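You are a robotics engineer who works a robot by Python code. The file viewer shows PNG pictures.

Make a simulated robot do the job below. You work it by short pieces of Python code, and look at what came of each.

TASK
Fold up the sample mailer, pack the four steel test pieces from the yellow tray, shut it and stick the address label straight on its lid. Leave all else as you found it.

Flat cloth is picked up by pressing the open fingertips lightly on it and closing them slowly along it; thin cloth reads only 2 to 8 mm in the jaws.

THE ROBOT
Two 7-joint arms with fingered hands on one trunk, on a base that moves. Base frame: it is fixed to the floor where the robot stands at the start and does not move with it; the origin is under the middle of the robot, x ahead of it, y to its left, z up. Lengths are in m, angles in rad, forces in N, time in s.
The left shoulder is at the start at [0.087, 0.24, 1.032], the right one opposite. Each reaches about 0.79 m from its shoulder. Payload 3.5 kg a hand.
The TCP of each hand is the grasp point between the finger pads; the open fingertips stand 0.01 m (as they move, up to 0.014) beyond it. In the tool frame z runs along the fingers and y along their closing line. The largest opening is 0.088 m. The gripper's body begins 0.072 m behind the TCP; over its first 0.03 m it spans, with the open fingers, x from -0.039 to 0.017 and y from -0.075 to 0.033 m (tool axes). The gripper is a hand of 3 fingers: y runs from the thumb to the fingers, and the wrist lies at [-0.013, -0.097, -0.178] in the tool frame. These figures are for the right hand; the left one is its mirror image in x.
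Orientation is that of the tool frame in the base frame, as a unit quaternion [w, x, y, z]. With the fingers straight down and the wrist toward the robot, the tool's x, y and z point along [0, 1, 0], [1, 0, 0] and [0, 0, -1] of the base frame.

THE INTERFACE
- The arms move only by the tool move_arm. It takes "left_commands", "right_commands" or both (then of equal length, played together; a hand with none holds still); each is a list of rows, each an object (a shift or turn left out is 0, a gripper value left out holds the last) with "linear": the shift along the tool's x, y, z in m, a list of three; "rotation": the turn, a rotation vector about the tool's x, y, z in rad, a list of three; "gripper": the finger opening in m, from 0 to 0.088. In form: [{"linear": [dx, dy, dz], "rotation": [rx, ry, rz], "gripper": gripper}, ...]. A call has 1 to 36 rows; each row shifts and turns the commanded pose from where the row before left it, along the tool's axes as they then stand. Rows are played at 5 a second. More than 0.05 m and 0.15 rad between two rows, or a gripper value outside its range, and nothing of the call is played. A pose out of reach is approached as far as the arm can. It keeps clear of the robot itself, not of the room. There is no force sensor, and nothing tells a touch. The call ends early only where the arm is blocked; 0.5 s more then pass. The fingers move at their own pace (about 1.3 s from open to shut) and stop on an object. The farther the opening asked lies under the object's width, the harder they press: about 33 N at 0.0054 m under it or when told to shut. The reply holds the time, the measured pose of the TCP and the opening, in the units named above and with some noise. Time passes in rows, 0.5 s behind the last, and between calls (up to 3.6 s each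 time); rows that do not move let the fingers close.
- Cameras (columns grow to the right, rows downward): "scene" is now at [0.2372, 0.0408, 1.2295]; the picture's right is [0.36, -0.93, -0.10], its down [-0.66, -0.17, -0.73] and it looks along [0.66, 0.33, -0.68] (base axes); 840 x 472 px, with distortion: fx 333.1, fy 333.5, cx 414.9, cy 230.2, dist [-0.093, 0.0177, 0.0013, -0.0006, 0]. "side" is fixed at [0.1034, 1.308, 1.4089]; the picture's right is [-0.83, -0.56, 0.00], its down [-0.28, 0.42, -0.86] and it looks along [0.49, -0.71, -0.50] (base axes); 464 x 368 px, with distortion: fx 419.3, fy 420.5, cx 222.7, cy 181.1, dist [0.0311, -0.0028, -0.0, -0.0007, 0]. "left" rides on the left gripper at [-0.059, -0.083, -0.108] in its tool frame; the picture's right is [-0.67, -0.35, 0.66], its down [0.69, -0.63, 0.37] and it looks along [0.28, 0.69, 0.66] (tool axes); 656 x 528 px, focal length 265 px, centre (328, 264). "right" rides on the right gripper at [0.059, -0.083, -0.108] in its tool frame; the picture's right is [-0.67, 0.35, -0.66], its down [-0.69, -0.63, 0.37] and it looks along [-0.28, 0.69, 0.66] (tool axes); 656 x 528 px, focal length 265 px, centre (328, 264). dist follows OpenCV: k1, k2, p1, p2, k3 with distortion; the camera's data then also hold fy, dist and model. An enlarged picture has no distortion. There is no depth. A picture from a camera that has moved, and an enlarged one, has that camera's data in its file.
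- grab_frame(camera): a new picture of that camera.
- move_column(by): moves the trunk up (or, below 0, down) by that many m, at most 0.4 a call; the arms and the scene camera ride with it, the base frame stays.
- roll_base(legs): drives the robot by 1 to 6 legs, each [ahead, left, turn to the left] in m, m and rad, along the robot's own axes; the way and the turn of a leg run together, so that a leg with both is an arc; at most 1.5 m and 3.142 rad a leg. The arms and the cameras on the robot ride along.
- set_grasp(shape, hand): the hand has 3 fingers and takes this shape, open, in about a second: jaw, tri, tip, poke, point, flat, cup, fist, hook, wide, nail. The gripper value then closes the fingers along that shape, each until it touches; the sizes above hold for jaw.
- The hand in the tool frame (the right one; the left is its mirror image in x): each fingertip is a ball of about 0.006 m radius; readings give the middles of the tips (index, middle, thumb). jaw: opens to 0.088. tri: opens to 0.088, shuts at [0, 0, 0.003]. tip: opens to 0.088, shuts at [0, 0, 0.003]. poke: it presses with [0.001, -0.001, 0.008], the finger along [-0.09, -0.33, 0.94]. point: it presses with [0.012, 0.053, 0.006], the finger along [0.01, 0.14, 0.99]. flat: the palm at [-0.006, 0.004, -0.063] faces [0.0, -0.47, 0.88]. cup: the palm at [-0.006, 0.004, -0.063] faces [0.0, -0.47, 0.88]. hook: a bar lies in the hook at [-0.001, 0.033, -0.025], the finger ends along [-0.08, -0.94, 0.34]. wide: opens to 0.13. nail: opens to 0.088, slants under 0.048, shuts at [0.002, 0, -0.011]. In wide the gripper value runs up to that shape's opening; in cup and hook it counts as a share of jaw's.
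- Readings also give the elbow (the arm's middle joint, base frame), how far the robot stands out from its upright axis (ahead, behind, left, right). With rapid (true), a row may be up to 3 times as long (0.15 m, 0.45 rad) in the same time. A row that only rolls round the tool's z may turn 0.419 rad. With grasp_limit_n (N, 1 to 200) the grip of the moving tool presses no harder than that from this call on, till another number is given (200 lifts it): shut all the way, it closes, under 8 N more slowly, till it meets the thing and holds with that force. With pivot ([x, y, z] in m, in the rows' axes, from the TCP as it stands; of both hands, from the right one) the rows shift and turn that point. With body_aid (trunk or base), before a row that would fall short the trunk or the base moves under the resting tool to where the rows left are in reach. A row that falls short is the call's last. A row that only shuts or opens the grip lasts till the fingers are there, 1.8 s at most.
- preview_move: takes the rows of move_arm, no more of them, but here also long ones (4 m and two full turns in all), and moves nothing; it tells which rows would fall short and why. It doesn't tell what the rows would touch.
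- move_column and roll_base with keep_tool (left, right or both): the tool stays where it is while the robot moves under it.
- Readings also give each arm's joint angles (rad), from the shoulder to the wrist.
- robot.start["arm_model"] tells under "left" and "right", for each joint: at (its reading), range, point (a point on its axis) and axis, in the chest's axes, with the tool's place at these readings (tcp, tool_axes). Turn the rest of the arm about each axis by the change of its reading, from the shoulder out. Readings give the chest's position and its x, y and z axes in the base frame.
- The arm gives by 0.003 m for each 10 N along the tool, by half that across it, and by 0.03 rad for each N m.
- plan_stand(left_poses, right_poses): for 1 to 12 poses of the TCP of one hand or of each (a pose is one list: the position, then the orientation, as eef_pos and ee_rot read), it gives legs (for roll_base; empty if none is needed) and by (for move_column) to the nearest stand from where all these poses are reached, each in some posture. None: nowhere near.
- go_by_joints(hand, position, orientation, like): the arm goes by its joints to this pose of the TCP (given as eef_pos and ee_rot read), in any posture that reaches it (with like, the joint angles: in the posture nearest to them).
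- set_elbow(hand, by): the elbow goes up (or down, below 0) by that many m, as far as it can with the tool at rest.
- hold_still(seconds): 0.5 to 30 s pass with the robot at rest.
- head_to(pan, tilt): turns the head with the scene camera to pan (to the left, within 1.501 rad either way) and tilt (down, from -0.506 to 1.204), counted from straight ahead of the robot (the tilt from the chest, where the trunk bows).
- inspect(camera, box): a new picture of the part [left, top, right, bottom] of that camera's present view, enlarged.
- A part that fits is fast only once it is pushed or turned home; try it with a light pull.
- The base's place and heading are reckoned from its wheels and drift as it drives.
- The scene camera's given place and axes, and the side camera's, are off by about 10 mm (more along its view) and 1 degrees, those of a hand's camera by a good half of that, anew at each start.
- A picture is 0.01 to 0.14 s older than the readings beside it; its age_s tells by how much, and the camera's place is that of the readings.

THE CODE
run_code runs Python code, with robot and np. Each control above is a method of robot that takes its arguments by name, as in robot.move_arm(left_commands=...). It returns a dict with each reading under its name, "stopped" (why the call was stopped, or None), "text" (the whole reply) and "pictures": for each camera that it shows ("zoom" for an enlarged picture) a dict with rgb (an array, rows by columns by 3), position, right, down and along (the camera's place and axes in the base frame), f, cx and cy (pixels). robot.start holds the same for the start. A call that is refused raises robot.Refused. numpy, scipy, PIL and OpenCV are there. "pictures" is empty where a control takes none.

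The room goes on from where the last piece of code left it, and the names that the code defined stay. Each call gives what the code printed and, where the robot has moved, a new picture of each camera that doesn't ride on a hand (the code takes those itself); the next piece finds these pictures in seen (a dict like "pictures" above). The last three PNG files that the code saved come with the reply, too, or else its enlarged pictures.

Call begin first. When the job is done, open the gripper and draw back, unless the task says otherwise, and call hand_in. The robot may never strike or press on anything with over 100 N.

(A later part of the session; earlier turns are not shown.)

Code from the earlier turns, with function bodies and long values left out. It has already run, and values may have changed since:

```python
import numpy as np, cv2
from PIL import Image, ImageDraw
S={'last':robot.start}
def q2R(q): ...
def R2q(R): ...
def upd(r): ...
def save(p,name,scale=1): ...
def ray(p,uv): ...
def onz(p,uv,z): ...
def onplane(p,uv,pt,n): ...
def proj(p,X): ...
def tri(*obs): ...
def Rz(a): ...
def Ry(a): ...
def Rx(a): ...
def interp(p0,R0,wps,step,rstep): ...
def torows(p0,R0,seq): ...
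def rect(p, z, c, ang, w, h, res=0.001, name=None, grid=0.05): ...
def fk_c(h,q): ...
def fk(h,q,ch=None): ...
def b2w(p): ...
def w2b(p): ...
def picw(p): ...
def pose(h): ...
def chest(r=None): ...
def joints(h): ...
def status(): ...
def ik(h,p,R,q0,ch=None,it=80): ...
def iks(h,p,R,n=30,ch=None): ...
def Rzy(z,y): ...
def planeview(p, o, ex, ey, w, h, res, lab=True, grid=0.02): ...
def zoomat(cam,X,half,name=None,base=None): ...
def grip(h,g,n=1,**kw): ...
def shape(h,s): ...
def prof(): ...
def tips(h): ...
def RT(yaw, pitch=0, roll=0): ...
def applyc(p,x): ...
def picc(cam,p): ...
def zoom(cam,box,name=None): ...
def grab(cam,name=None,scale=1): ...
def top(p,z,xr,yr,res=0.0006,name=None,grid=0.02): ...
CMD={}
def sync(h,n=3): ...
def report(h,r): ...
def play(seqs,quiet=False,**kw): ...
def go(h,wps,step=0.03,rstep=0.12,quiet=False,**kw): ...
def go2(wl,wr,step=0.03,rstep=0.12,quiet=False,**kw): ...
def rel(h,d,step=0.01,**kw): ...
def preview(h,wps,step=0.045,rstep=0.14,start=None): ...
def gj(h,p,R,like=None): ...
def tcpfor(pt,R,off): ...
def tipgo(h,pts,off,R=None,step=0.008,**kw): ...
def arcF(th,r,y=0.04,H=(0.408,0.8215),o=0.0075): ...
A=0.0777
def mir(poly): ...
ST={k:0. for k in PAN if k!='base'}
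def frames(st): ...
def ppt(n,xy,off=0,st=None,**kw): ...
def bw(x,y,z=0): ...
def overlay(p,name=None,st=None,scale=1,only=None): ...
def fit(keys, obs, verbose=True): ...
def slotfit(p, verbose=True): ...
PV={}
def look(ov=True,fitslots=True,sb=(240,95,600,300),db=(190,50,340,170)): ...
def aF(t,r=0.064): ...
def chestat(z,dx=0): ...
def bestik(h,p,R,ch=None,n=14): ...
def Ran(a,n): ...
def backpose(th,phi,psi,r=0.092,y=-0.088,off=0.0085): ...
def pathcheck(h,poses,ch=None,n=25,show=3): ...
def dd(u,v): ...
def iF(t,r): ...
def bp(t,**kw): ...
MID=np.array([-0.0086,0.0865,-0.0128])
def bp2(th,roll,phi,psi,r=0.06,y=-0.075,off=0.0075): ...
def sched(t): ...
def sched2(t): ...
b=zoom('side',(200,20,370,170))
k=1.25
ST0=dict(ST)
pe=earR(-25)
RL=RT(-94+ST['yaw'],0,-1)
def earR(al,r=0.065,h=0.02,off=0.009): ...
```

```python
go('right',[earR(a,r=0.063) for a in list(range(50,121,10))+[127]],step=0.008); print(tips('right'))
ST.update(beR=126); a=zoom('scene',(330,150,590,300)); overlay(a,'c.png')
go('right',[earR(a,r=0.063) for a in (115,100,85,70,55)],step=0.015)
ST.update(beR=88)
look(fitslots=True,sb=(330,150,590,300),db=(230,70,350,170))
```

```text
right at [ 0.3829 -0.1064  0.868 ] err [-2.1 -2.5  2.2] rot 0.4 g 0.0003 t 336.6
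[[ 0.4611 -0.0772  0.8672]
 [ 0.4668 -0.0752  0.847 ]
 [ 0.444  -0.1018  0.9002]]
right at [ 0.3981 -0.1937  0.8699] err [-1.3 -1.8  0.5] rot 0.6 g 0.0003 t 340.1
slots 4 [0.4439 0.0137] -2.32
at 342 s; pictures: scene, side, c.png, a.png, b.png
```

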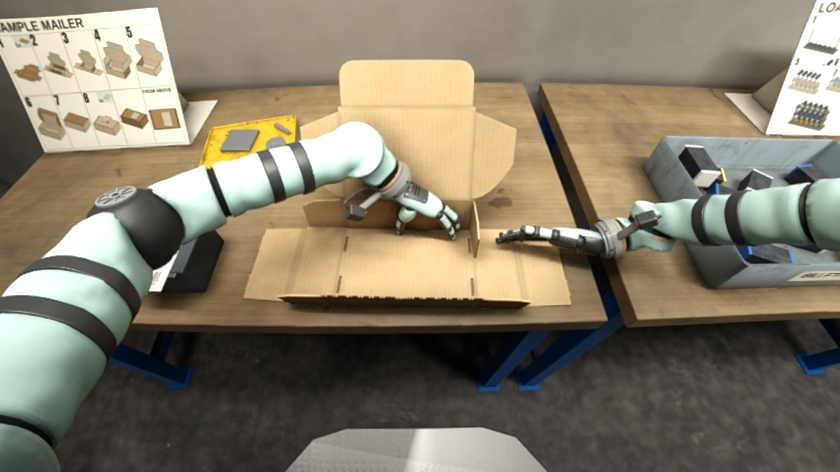

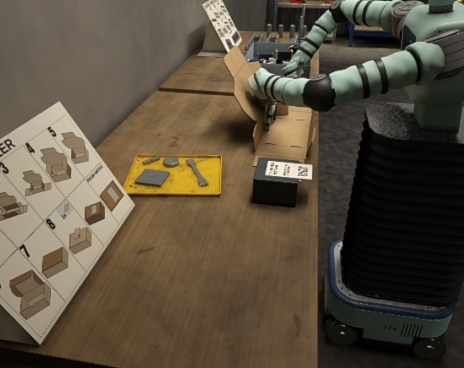

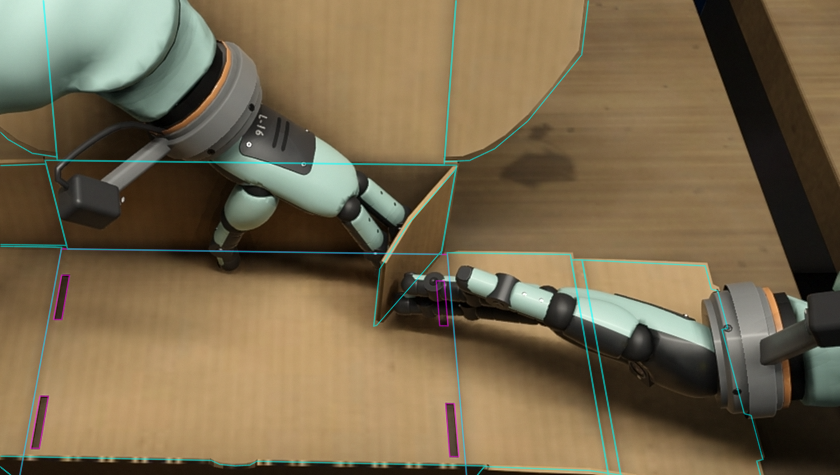

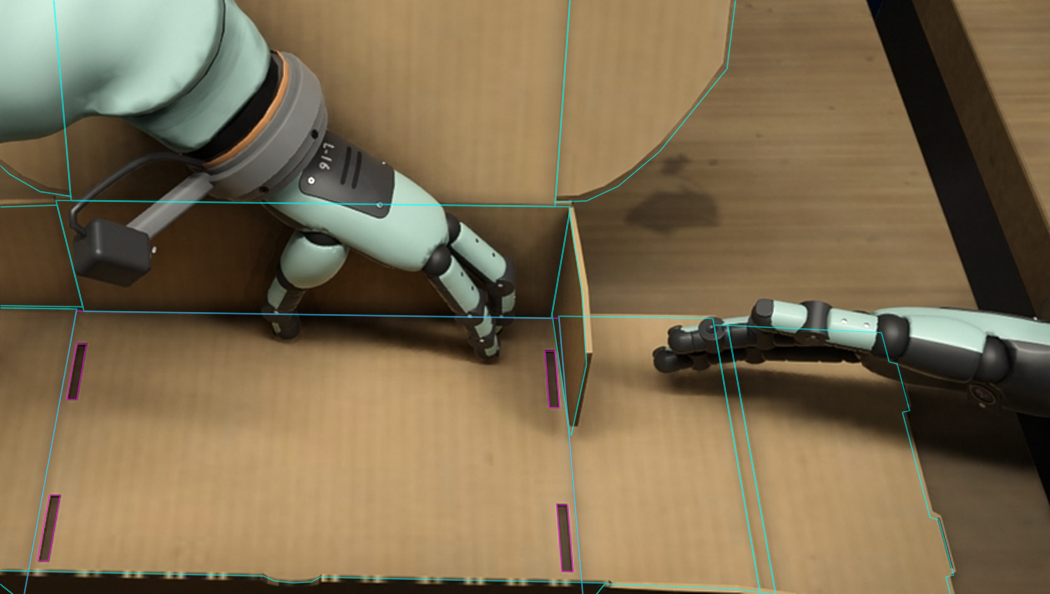

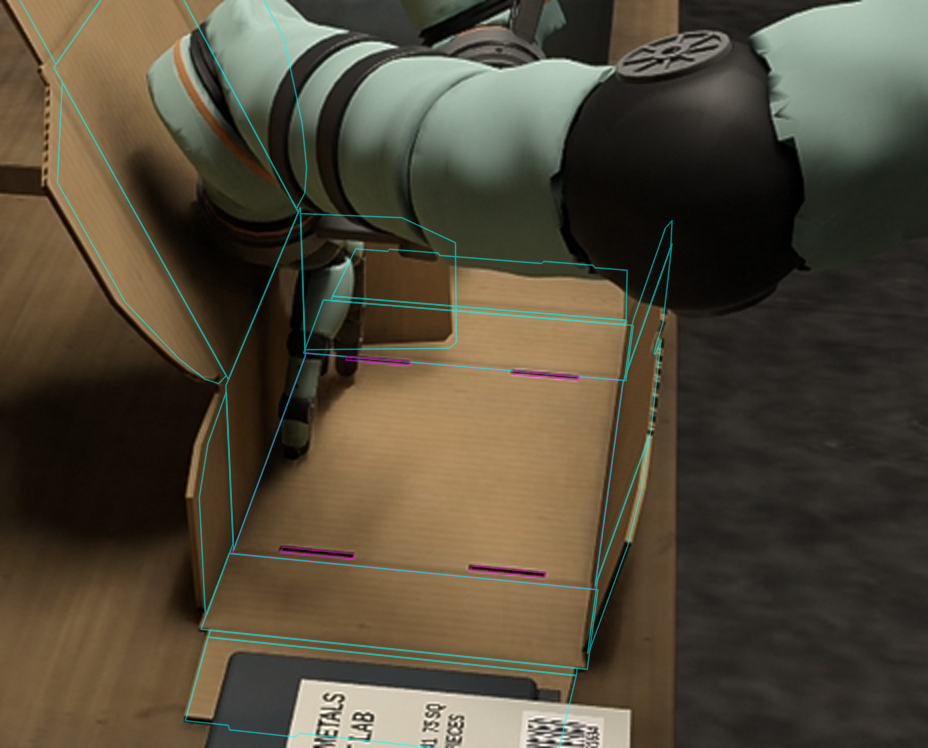

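```python
ST.update(beR=87)
def frontR(t,r=0.062,y=-0.045,off=0.009):
    _,R=backpose(np.interp(t,[70,146],[95,75]),-20,np.interp(t,[70,146],[18,28])); P=ppt('front',(-A-r,y),-off,front=t); return tcpfor(P,R,MID),R
p0,R0=frontR(62)
p1,R1=frontR(62,y=-0.21)
pc,Rc=CMD['right']
wps=[(pc+[-0.01,-0.02,0.085],Rc),(p1+[0,0.02,0.075],R1),(p0+[0,-0.03,0.05],R0),(p0,R0)]
path=[frontR(t) for t in range(66,147,8)]
print(preview('right',wps+path))
q=joints('right')
for p,R in wps+path[::3]:
    q,ok=ik('right',p,R,q); print(ok,q.round(2),fk('right',q)[2][3:].round(2).ravel())
```

```text
right hand would fall short: row 8, 9 (row 8: joint 3, 4 at its end (1 is at the shoulder); short by 0.021 m and 0.0 rad; another posture of the arm reaches the last pose; with body_aid the robot looks for a place from which the rows are in reach)
True [ 1.65  1.35 -2.16  1.68 -2.53 -1.29 -0.34] [ 0.25 -0.47  1.2   0.32 -0.47  1.14  0.44 -0.4   1.    0.44 -0.35  0.99]
True [ 1.51  1.9  -2.31  2.45 -2.55 -0.66 -1.18] [ 0.09 -0.53  1.22  0.14 -0.5   1.15  0.21 -0.39  1.01  0.23 -0.33  0.99]
False [ 1.67  1.18 -2.52  2.46 -1.32 -0.89 -2.14] [ 0.29 -0.45  1.19  0.28 -0.4   1.11  0.23 -0.27  0.97  0.24 -0.22  0.95]
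True [ 1.48  1.01 -2.39  2.39 -1.1  -0.95 -2.34] [ 0.31 -0.42  1.13  0.3  -0.37  1.06  0.22 -0.24  0.93  0.23 -0.19  0.91]
True [ 1.5   1.01 -2.39  2.39 -1.1  -0.94 -2.33] [ 0.31 -0.42  1.14  0.3  -0.37  1.06  0.22 -0.24  0.93  0.24 -0.19  0.92]
True [ 1.64  1.06 -2.38  2.4  -1.09 -0.8  -2.2 ] [ 0.31 -0.42  1.18  0.31 -0.37  1.1   0.25 -0.24  0.96  0.27 -0.19  0.94]
True [ 1.74  1.08 -2.36  2.35 -1.17 -0.62 -1.99] [ 0.31 -0.42  1.2   0.32 -0.36  1.12  0.29 -0.24  0.98  0.3  -0.19  0.96]
True [ 1.79  1.07 -2.32  2.25 -1.39 -0.46 -1.68] [ 0.31 -0.41  1.21  0.34 -0.36  1.14  0.33 -0.23  0.99  0.33 -0.18  0.96]
at 344 s; pictures: scene, side
```

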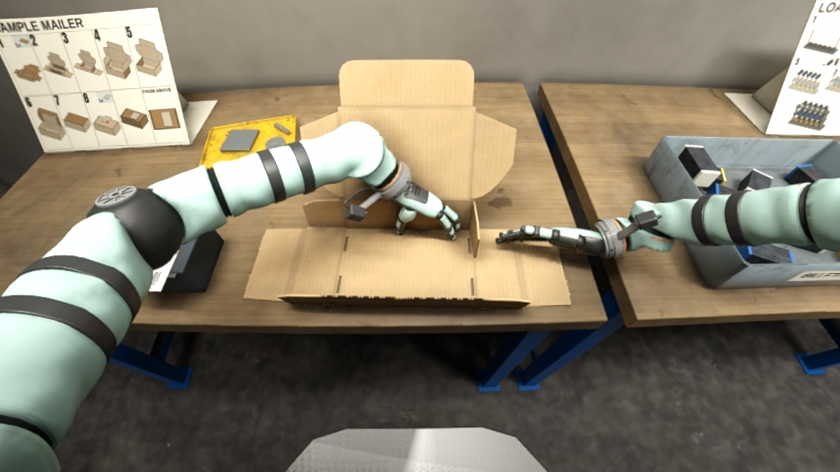

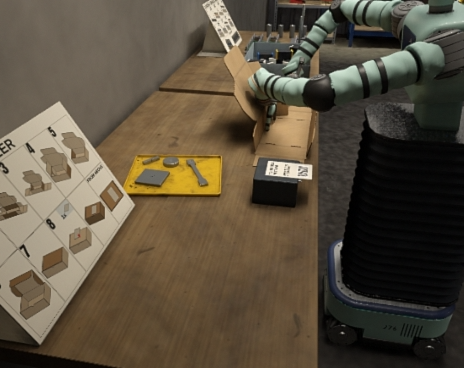

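```python
pc,Rc=CMD['right']
go('left',[(CMD['left'][0]+[-0.004,0,0.014],None),(CMD['left'][0]+[-0.05,0.0,0.03],RT(-90,0,3))],step=0.012)
go('right',[(pc+[0,-0.04,0.05],Rc),((0.42,-0.30,1.04),Rc)],step=0.03)
def column(by,**kw):
    r=upd(robot.move_column(by=by,**kw))
    if r['stopped']: print('STOPPED',r['stopped'])
    if 'keep_tool' not in kw:
        for h in('left','right'): sync(h,2)
    return r
column(0.08); status()
gj('right',(0.42,-0.34,1.12),RT(30,0)); status()
```

```text
left at [ 0.4553 -0.0198  0.853 ] err [-0.4  1.9 -1.5] rot 0.3 g 0.0805 t 347.7
right at [ 0.4193 -0.2991  1.0404] err [-0.7  0.9  0.4] rot 0.6 g 0.0003 t 350.8
left [ 0.4562 -0.0203  0.9327] z [ 0.05  0.01 -1.  ] y [-0.   -1.   -0.01] g 0.0805 jaw j [ 1.19  0.6  -1.21  1.57  1.78 -1.05 -0.22] el [0.32 0.33 1.14]
right [ 0.4196 -0.3006  1.1219] z [-0.69  0.69 -0.21] y [ 0.72  0.66 -0.23] g 0.0003 flat j [ 1.33  1.44 -1.61  1.34 -2.63 -1.75  0.23] el [ 0.2  -0.49  1.27]
t 356.3 chest [-0.0075 -0.0007  1.2271] base [0.276, -0.107, 0.412] stopped None
ik True [ 0.42  1.67 -0.17  2.07  2.03 -1.21  0.42]
right at [ 0.4201 -0.3385  1.1207] err [0.1 1.5 0.7] rot 0.2 g 0.0003 t 361.3
left [ 0.4558 -0.0202  0.9328] z [ 0.05  0.01 -1.  ] y [ 0.   -1.   -0.01] g 0.0805 jaw j [ 1.18  0.6  -1.2   1.57  1.78 -1.06 -0.23] el [0.32 0.33 1.14]
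right [ 0.4201 -0.3385  1.1207] z [-0. -0. -1.] y [ 0.87  0.5  -0.  ] g 0.0003 flat j [ 0.43  1.71 -0.19  2.07  2.04 -1.16  0.4 ] el [ 0.09 -0.53  1.28]
t 361.3 chest [-0.0091  0.0002  1.2281] base [0.276, -0.107, 0.412] stopped None
at 362 s; pictures: scene, side
```

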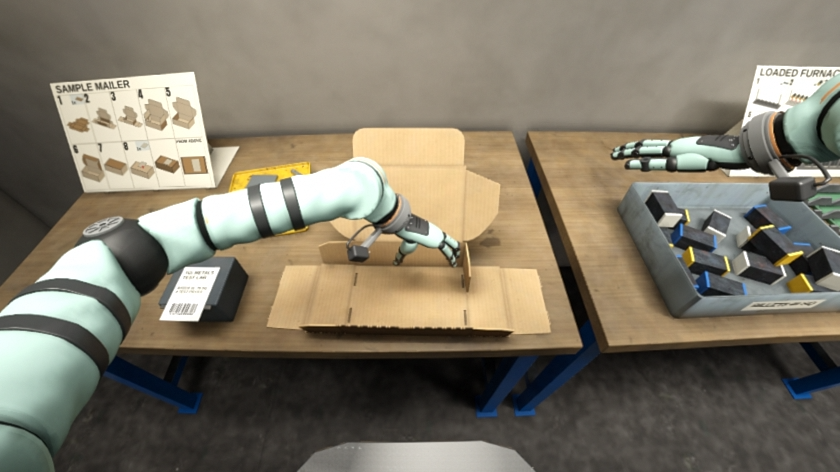

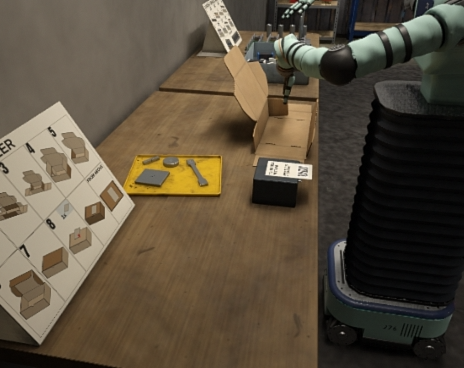

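```python
r=upd(robot.head_to(pan=0,tilt=0.95))
SB=(270,105,590,285); DB=(225,50,355,170)
RL=RT(-88+ST['yaw'],0,2)
go('left',[(bw(0.04,-0.0,0.86),RL),(bw(0.04,0.0,0.84),RL)],step=0.02)
a=zoom('scene',SB); slotfit(a)
go('left',[(bw(0.04,0.0,0.8255),RL)],step=0.005)
RR=RT(55,0)
def frontR(t,r=0.062,y=-0.03,off=0.009):
    return tcpfor(ppt('front',(-A-r,y),-off,front=t),RR,MID),RR
p0,_=frontR(60)
wps=[(p0+[0,-0.1,0.1],RR),(p0+[0,0,0.04],RR),(p0,RR)]
path=[frontR(t) for t in range(66,147,8)]
print(preview('right',wps+path))
go('right',wps,step=0.03)
go('right',path,step=0.009); print(tips('right'))
ST.update(front=143); b=zoom('side',DB); overlay(b,'c.png',scale=2)
go('right',[frontR(t) for t in (130,115,100,85,70)],step=0.015)
ST.update(front=98,back=92); look(sb=SB,db=DB)
```

```text
left at [0.4825 0.0107 0.839 ] err [-1.4 -1.3 -1. ] rot 0.3 g 0.0805 t 366.8
slots 3 [0.4438 0.0136] -2.25
left at [0.4828 0.0088 0.8309] err [-1.  -3.2  5.4] rot 1.3 g 0.0798 t 369.0
right hand would fall short: row 6, 7 (row 6: joint 4 at its end (1 is at the shoulder); short by 0.03 m and 0.052 rad; another posture of the arm reaches the last pose; with body_aid the robot looks for a place from which the rows are in reach)
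NOTE None ['right hand out of reach, approached as far as the arm can: row 8 (row 8: joint 4 at its end (1 is at the shoulder); short by 0.02 m and 0.035 rad)']
right at [ 0.3088 -0.2208  0.9993] err [  39.2 -143.1  141.4] rot 6.7 g 0.0003 t 372.5
Traceback (most recent call last):
  File "code53", line 15, in <module>
    go('right',wps,step=0.03)
    ~~^^^^^^^^^^^^^^^^^^^^^^^
  File "code15", line 28, in go
    return play({h:interp(*CMD[h],wps,step,rstep)},quiet,**kw)
  File "code15", line 23, in play
    raise RuntimeError('move stopped')
RuntimeError: move stopped
at 373 s; pictures: scene, side, 362_zoom.png
```

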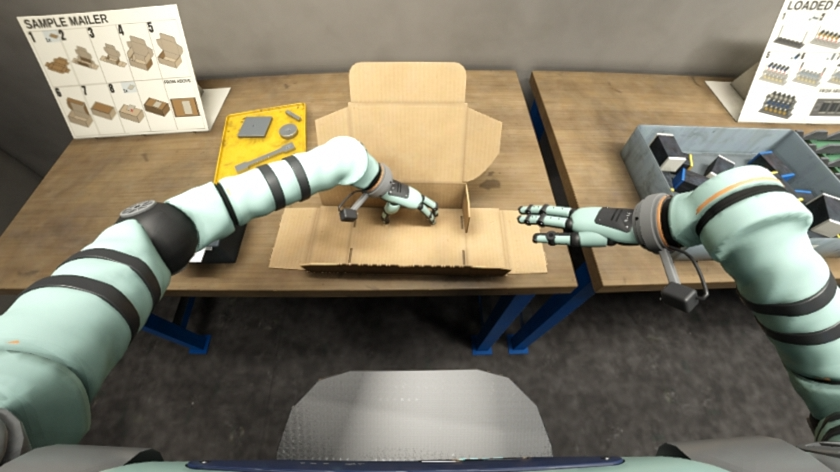

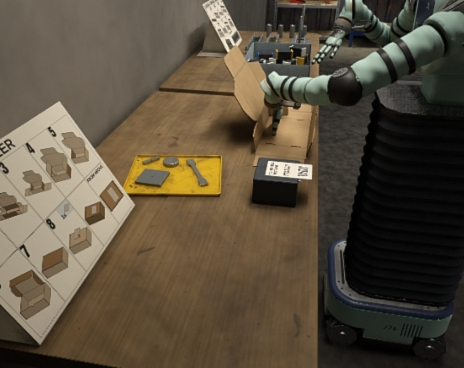

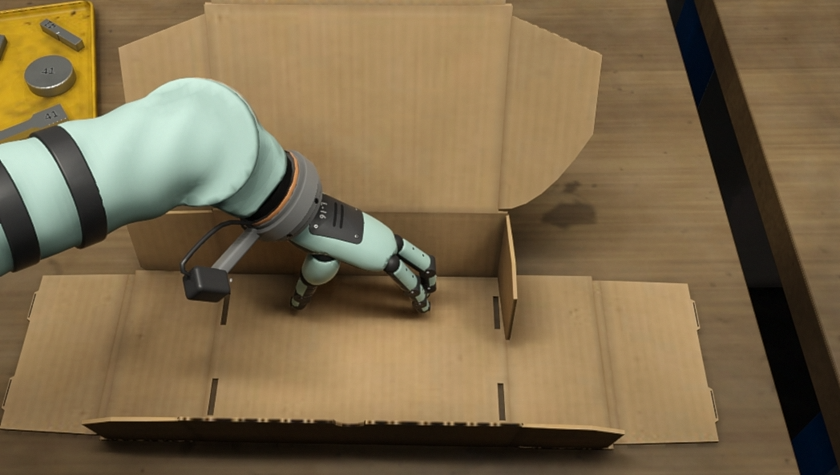

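```python
_play=play
def play(seqs,quiet=False,check=True,**kw):
    if check:
        n=max(len(s) for s in seqs.values()); k=max(1,int(np.ceil(n/36)))
        args={}
        for h,s in seqs.items():
            s=list(s)+[s[-1]]*(n-len(s)); s=s[k-1::k]+([s[-1]] if n%k else []); args[h+'_commands']=torows(*CMD[h],[(a,b,None) for a,b,_ in s][-36:])
        t=robot.preview_move(**args)['text'].split('\n')
        if not t[0].startswith('every row is in reach'): raise RuntimeError('PREVIEW: '+' | '.join(x for x in t if 'fingertips' not in x))
    return _play(seqs,quiet,**kw)
sync('right',2)
RR=RT(62,8)
p0,_=frontR(62)
wps=[((0.33,-0.16,0.95),RR),(p0+[0.02,0,0.055],RR),(p0+[0,0,0.03],RR),(p0,RR)]
path=[frontR(t) for t in range(66,147,8)]
print(preview('right',wps+path))
go('right',wps,step=0.025)
go('right',path,step=0.009); print(tips('right'))
ST.update(front=143); b=zoom('side',DB); overlay(b,'c.png',scale=2)
go('right',[frontR(t) for t in (130,115,100,85,70)],step=0.015)
ST.update(front=98,back=92); look(sb=SB,db=DB)
```

```text
every row is in reach
right at [ 0.2828 -0.0826  0.849 ] err [ 1.7 -0.8  1.7] rot 0.4 g 0.0003 t 380.2
right at [ 0.3665 -0.0874  0.8429] err [ 2.1 -2.2  4. ] rot 1.1 g 0.0003 t 383.7
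[[ 0.3927 -0.0142  0.8752]
 [ 0.4125 -0.0126  0.8741]
 [ 0.3553 -0.0355  0.8885]]
right at [ 0.2903 -0.0834  0.8535] err [ 1.9 -1.2  1.5] rot 0.4 g 0.0003 t 387.9
slots found 1 [[ 0.4804 -0.1008]]
at 389 s; pictures: scene, side, c.png, a.png, b.png
```

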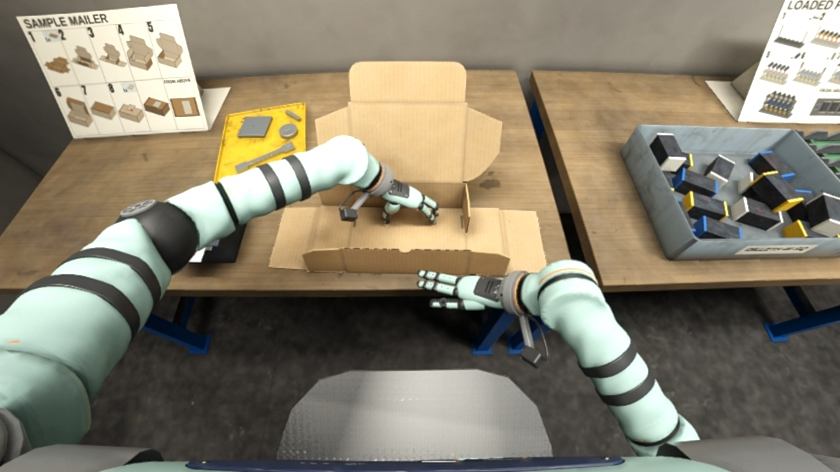

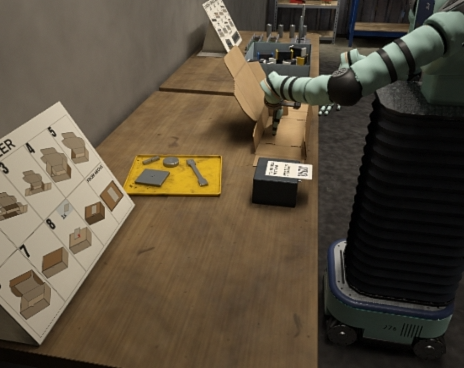

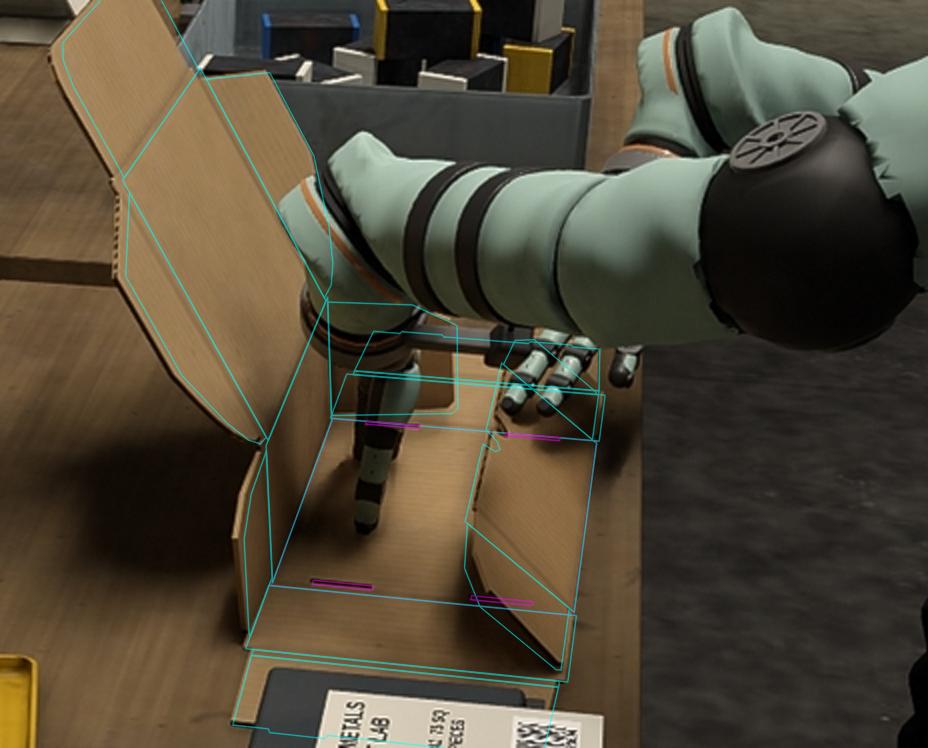

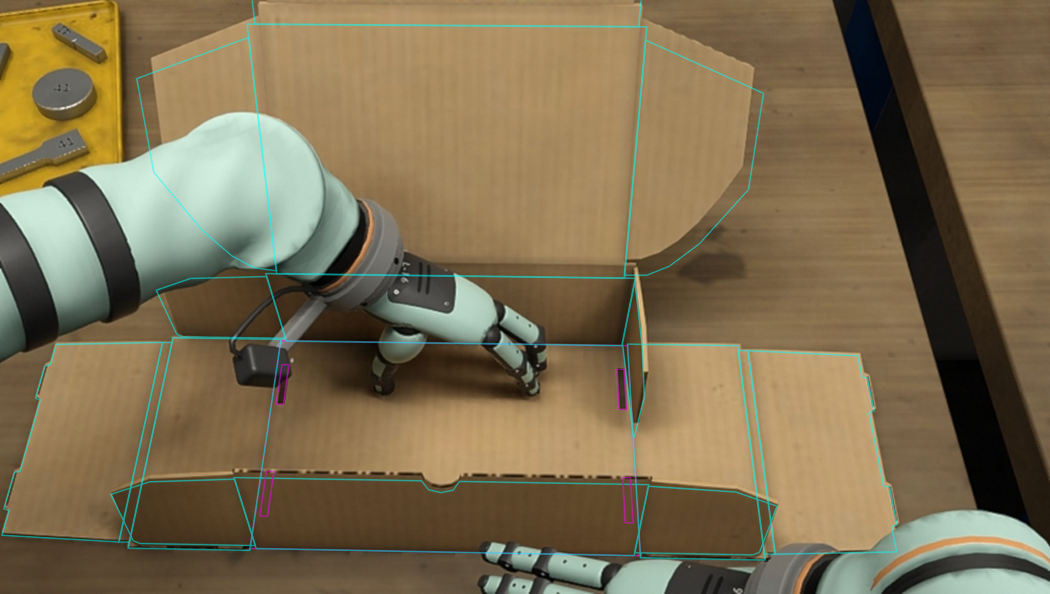

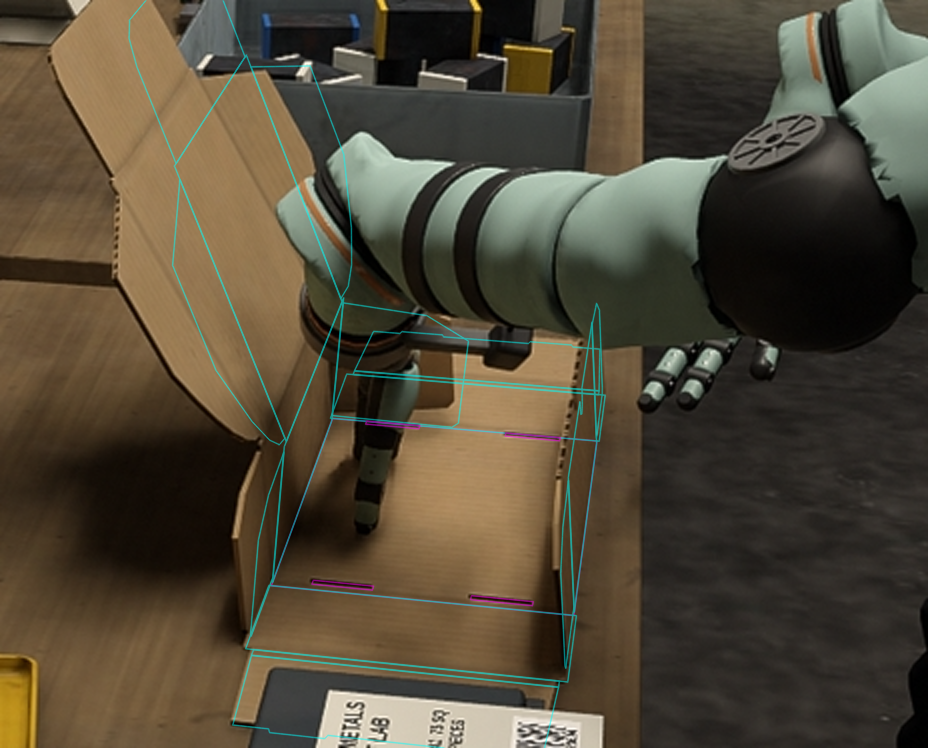

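```python
ST.update(front=102,back=83)
PT={'right':np.array([0.0121,0.0547,-0.0017]),'left':np.array([-0.0121,0.0547,-0.0017])}
go('left',[(CMD['left'][0]+[0,0,0.016],None),(bw(-0.03,-0.015,0.842),RT(-87+ST['yaw'],0,-12)),(bw(-0.061,-0.015,0.842),None)],step=0.012)
go('left',[(bw(-0.061,-0.015,0.8275),None)],step=0.005)
go('left',[(bw(-0.061,-0.015,0.825),RT(-87+ST['yaw'],0,2))],rstep=0.05); print(tips('left'))
rel('right',[-0.005,-0.03,0.0])
shape('right','point'); print(S['last']['right_fingertips'])
def earF(h,al,hh=0.04,off=0.009):
    s=1 if h=='left' else -1; n='feL' if s==1 else 'feR'
    R=RT(-s*np.interp(al,[30,120],[62,80])+ST['yaw'],10); r=np.interp(al,[40,120],[0.06,0.052])
    return tcpfor(ppt(n,(-A-hh,s*(0.1152+r)),-off,**{n:al,'front':88}),R,PT[h]),R
go('right',[earF('right',-25)],step=0.02); print(tips('right'))
go('right',[earF('right',a) for a in range(-10,51,10)],step=0.008)
ST.update(front=88,feR=48); look(sb=SB,db=DB)
```

```text
left at [0.3818 0.0006 0.8421] err [-0.5 -0.4  0.1] rot 0.4 g 0.08 t 394.5
left at [ 0.3828 -0.0002  0.8326] err [ 0.5 -1.2  5.1] rot 1.6 g 0.0791 t 396.3
left at [0.3808 0.0012 0.8306] err [-1.5  0.2  5.6] rot 1.5 g 0.0853 t 398.5
[[ 0.3753 -0.049   0.8303]
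 [ 0.39   -0.049   0.8283]
 [ 0.3793  0.0524  0.8283]]
right at [ 0.2848 -0.1129  0.8532] err [ 1.4 -0.7  1.2] rot 0.5 g 0.0003 t 400.3
[[0.0112, 0.0562, -0.0017], [-0.0076, -0.0065, -0.0457], [0.0149, 0.0288, -0.0227]]
right at [ 0.3106 -0.2038  0.8515] err [ 2.3 -3.8  2.4] rot 0.3 g 0.0003 t 403.8
[[ 0.327  -0.1536  0.8608]
 [ 0.3107 -0.2203  0.8972]
 [ 0.3083 -0.1774  0.8776]]
right at [ 0.3889 -0.2005  0.8523] err [ 3.9 -2.4  0.6] rot 0.5 g 0.0807 t 407.7
slots found 1 [[ 0.481  -0.1009]]
at 409 s; pictures: scene, side, a.png, b.png
```

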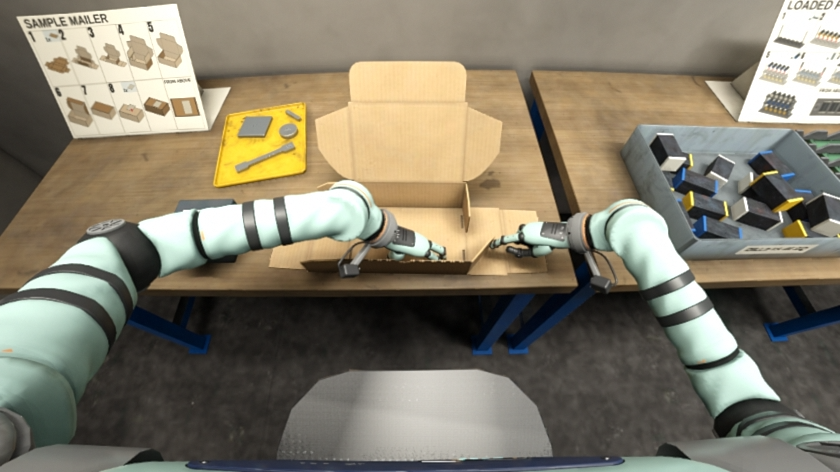

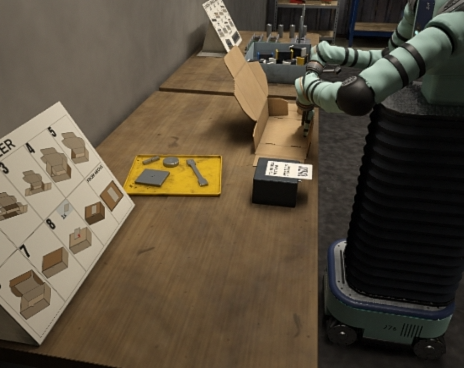

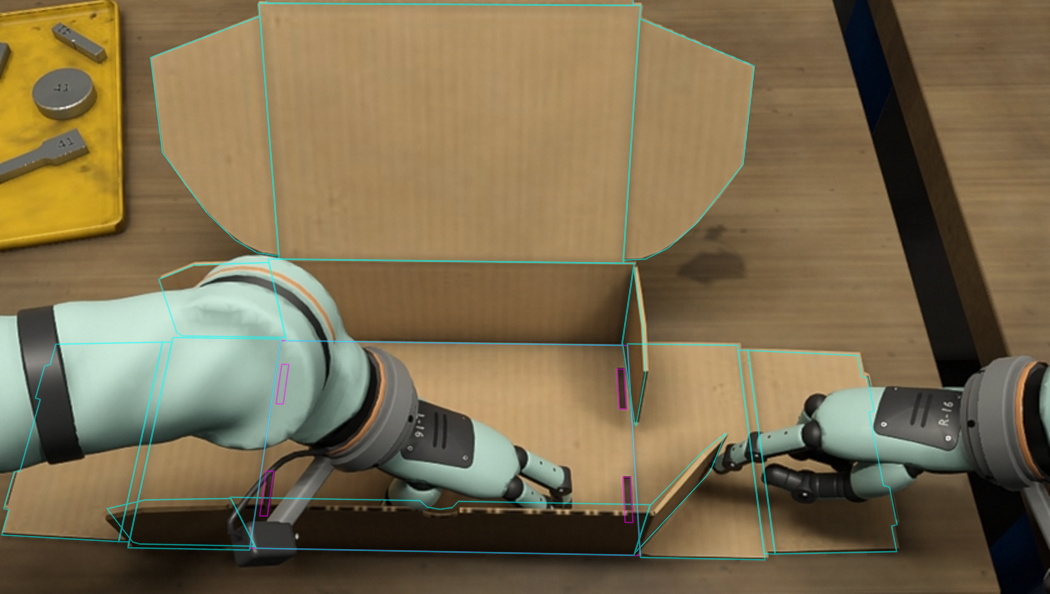

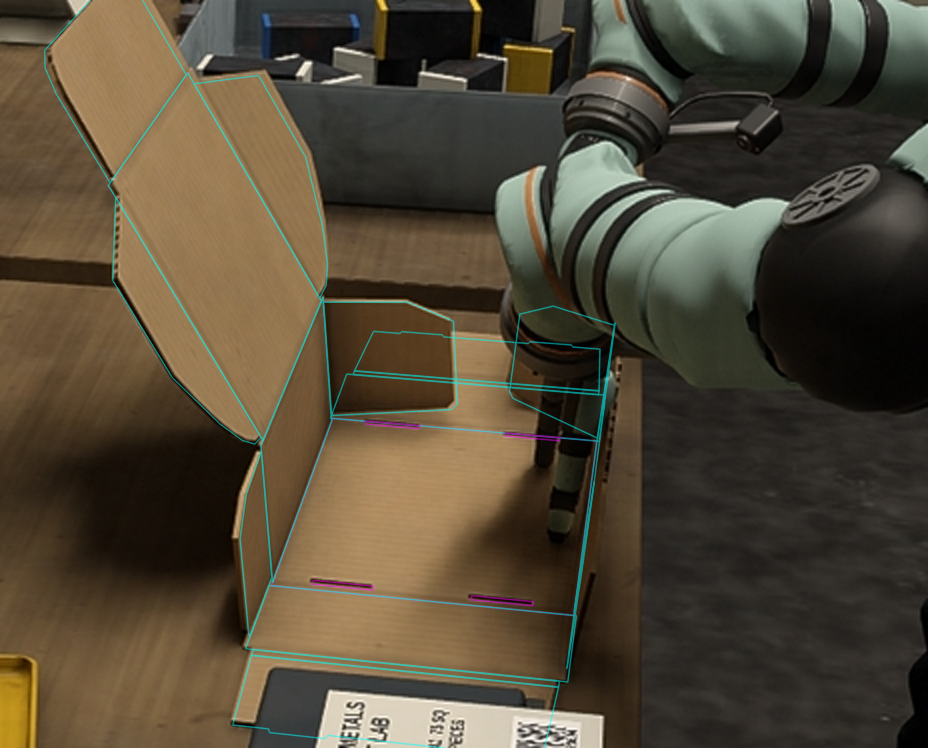

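```python
go('right',[earF('right',a) for a in range(60,131,10)],step=0.008); print(tips('right'))
ST.update(feR=126,front=84); a=zoom('scene',(380,170,580,285)); overlay(a,'c.png')
go('right',[earF('right',a) for a in (115,100,85,70,55)],step=0.015)
ST.update(feR=88); look(sb=SB,db=DB)
```

```text
right at [ 0.411  -0.1299  0.8553] err [ 3.6 -1.3  3.4] rot 0.2 g 0.0807 t 415.4
[[ 0.4094 -0.0772  0.8643]
 [ 0.4165 -0.1455  0.901 ]
 [ 0.4006 -0.1055  0.8814]]
right at [ 0.3922 -0.1981  0.8546] err [ 2.7 -3.5  2.8] rot 0.4 g 0.0807 t 418.9
slots found 1 [[ 0.4812 -0.101 ]]
at 420 s; pictures: scene, side, c.png, a.png, b.png
```

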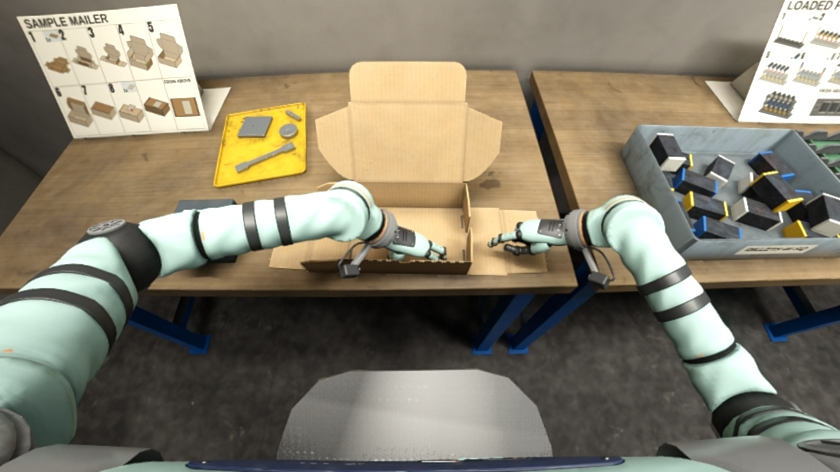

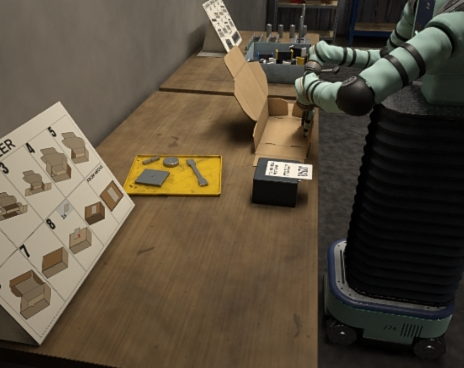

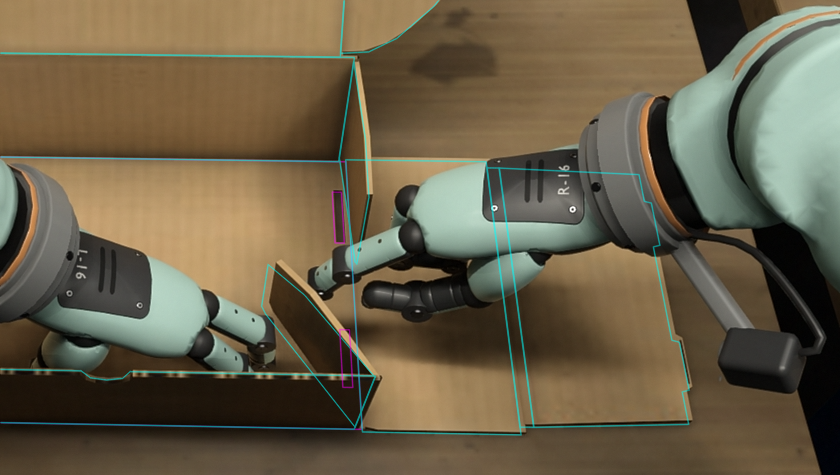

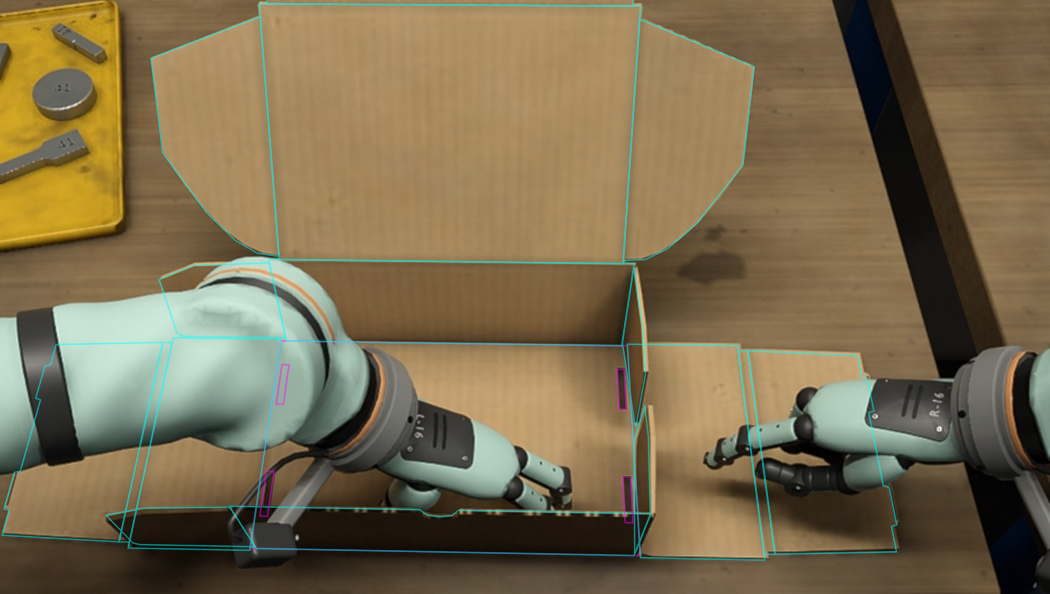

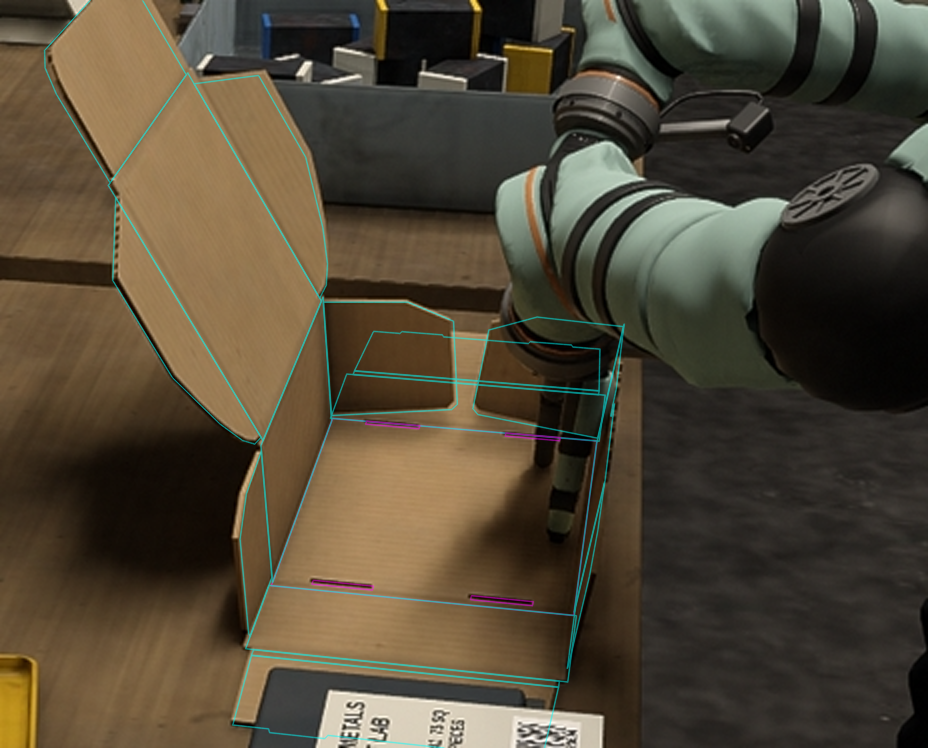

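```python
ST.update(feR=85)
go('left',[(CMD['left'][0]+[0.006,0,0.016],None),(CMD['left'][0]+[0.02,0.0,0.10],RT(-87,0,-4)),((0.37,0.17,0.95),RT(-64,10))],step=0.02)
go('right',[(CMD['right'][0]+[0,-0.01,0.09],None)],step=0.025)
shape('right','jaw'); shape('left','point'); print(S['last']['left_fingertips'])
sync('right',3)
RR=RT(87+ST['yaw'],0,10)
go('right',[(bw(-0.035,0.015,0.945),RR),(bw(-0.035,0.015,0.842),RR),(bw(-0.061,0.015,0.842),None)],step=0.02)
go('right',[(bw(-0.061,0.015,0.8275),None)],step=0.005)
go('right',[(bw(-0.061,0.015,0.825),RT(87+ST['yaw'],0,0))],rstep=0.05); print(tips('right'))
p,R=earF('left',-25)
go('left',[(p+[0.015,0,0.075],R),(p,R)],step=0.02); print(tips('left'))
ST.update(front=86); look(sb=SB,db=DB)
```

```text
left at [0.3685 0.168  0.9487] err [-1.5 -2.  -1.3] rot 0.4 g 0.0806 t 426.9
right at [ 0.3908 -0.2038  0.944 ] err [1.3 0.8 2.2] rot 0.2 g 0.0807 t 429.4
[[-0.0117, 0.0567, -0.0018], [0.0077, -0.006, -0.044], [-0.0158, 0.0288, -0.022]]
right at [0.3851 0.0297 0.8425] err [ 1.6 -1.3  0.5] rot 0.3 g 0.0871 t 439.3
right at [0.3858 0.0298 0.832 ] err [ 2.3 -1.2  4.5] rot 0.8 g 0.0864 t 440.1
right at [0.3852 0.0299 0.8315] err [ 1.7 -1.   6.5] rot 1.4 g 0.0865 t 441.6
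[[ 0.3838  0.0795  0.8296]
 [ 0.3977  0.0788  0.8296]
 [ 0.3807 -0.0208  0.8291]]
left at [0.3247 0.2386 0.8492] err [-0.7  1.5  0.1] rot 0.1 g 0.0804 t 444.2
[[0.3365 0.1863 0.8594]
 [0.3253 0.2547 0.8957]
 [0.3207 0.213  0.8764]]
slots found 1 [[0.49   0.1242]]
at 446 s; pictures: scene, side, a.png, b.png
```

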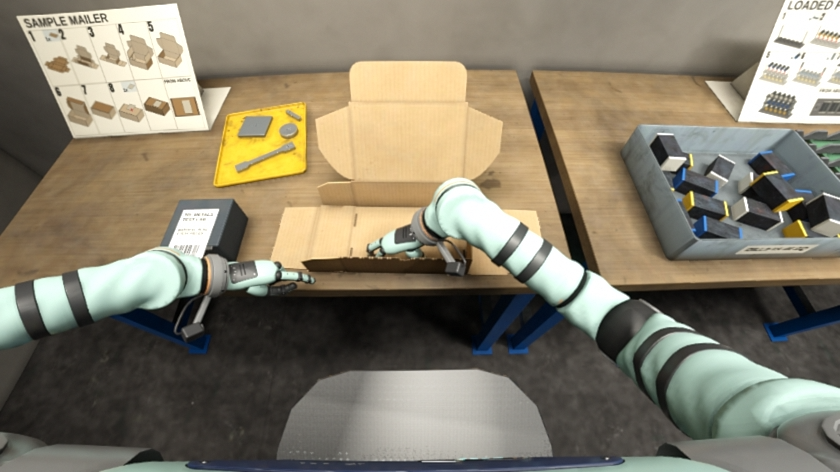

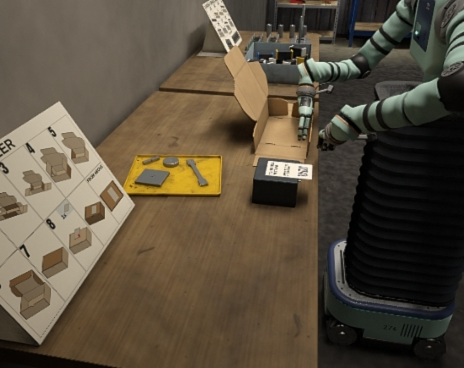

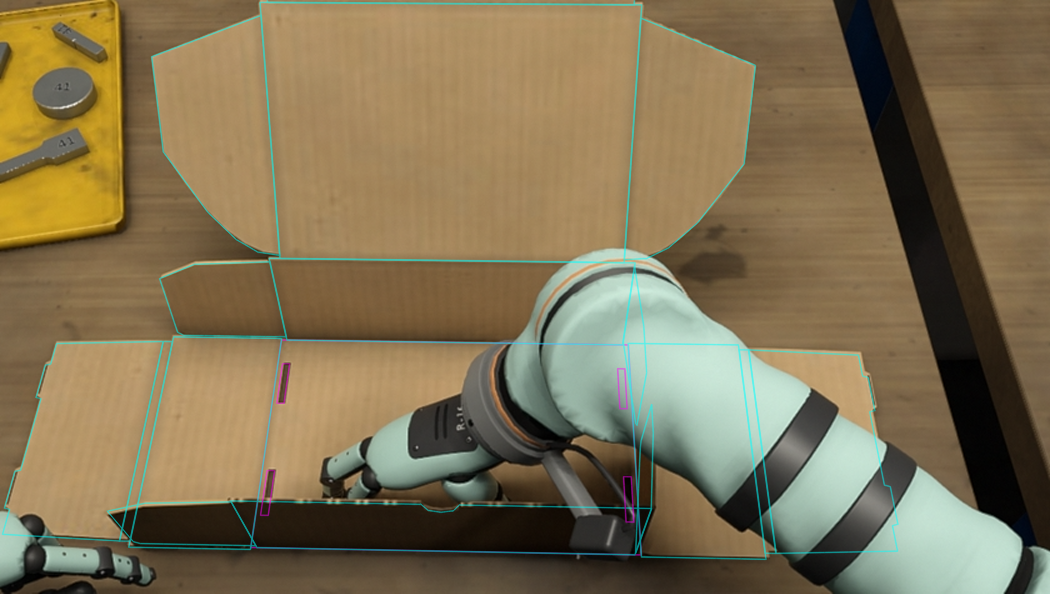

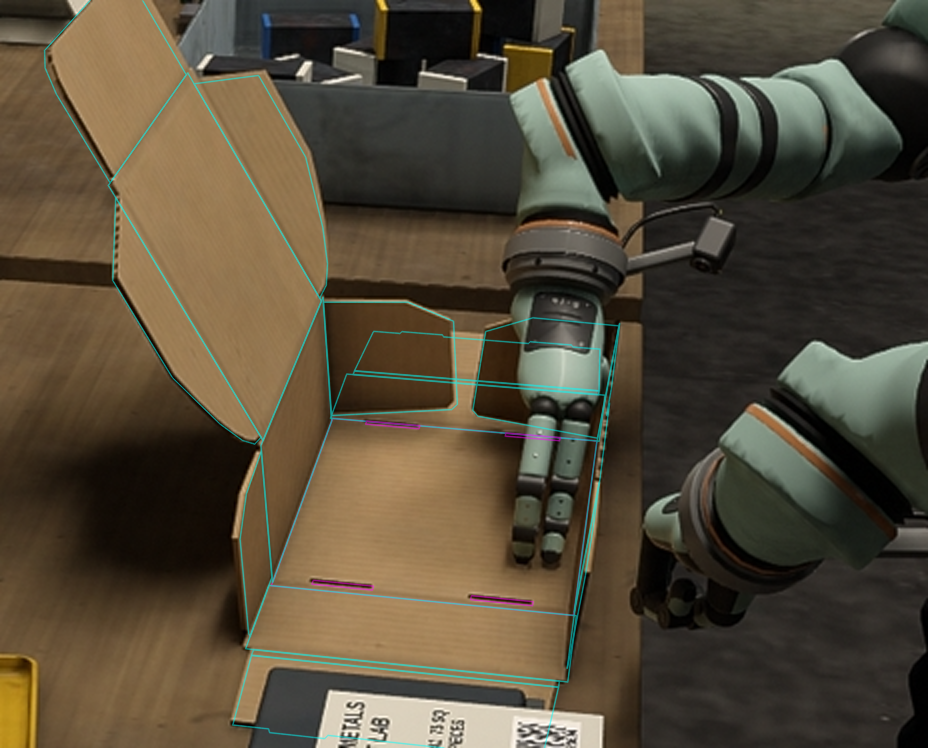

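```python
go('left',[earF('left',a) for a in range(-10,51,10)],step=0.008)
a=zoom('scene',SB); ST['feL']=48; overlay(a,'c.png')
go('left',[earF('left',a) for a in list(range(60,121,10))+[129]],step=0.008); print(tips('left'))
go('left',[earF('left',a) for a in (115,100,85,70,55)],step=0.015)
ST.update(feL=87); look(sb=SB,db=DB)
```

```text
left at [0.4029 0.2287 0.8502] err [ 1.1 -0.6 -1.5] rot 0.2 g 0.0 t 451.4
left at [0.419  0.1584 0.8517] err [-0.1 -0.6 -0.2] rot 0.2 g 0.0 t 456.8
[[0.4144 0.1045 0.8601]
 [0.4244 0.1735 0.8982]
 [0.4073 0.1352 0.8789]]
left at [0.4051 0.2251 0.8507] err [-0.8 -0.3 -1.1] rot 0.5 g 0.0804 t 459.5
slots found 1 [[0.4902 0.1241]]
at 461 s; pictures: scene, side, c.png, a.png, b.png
```

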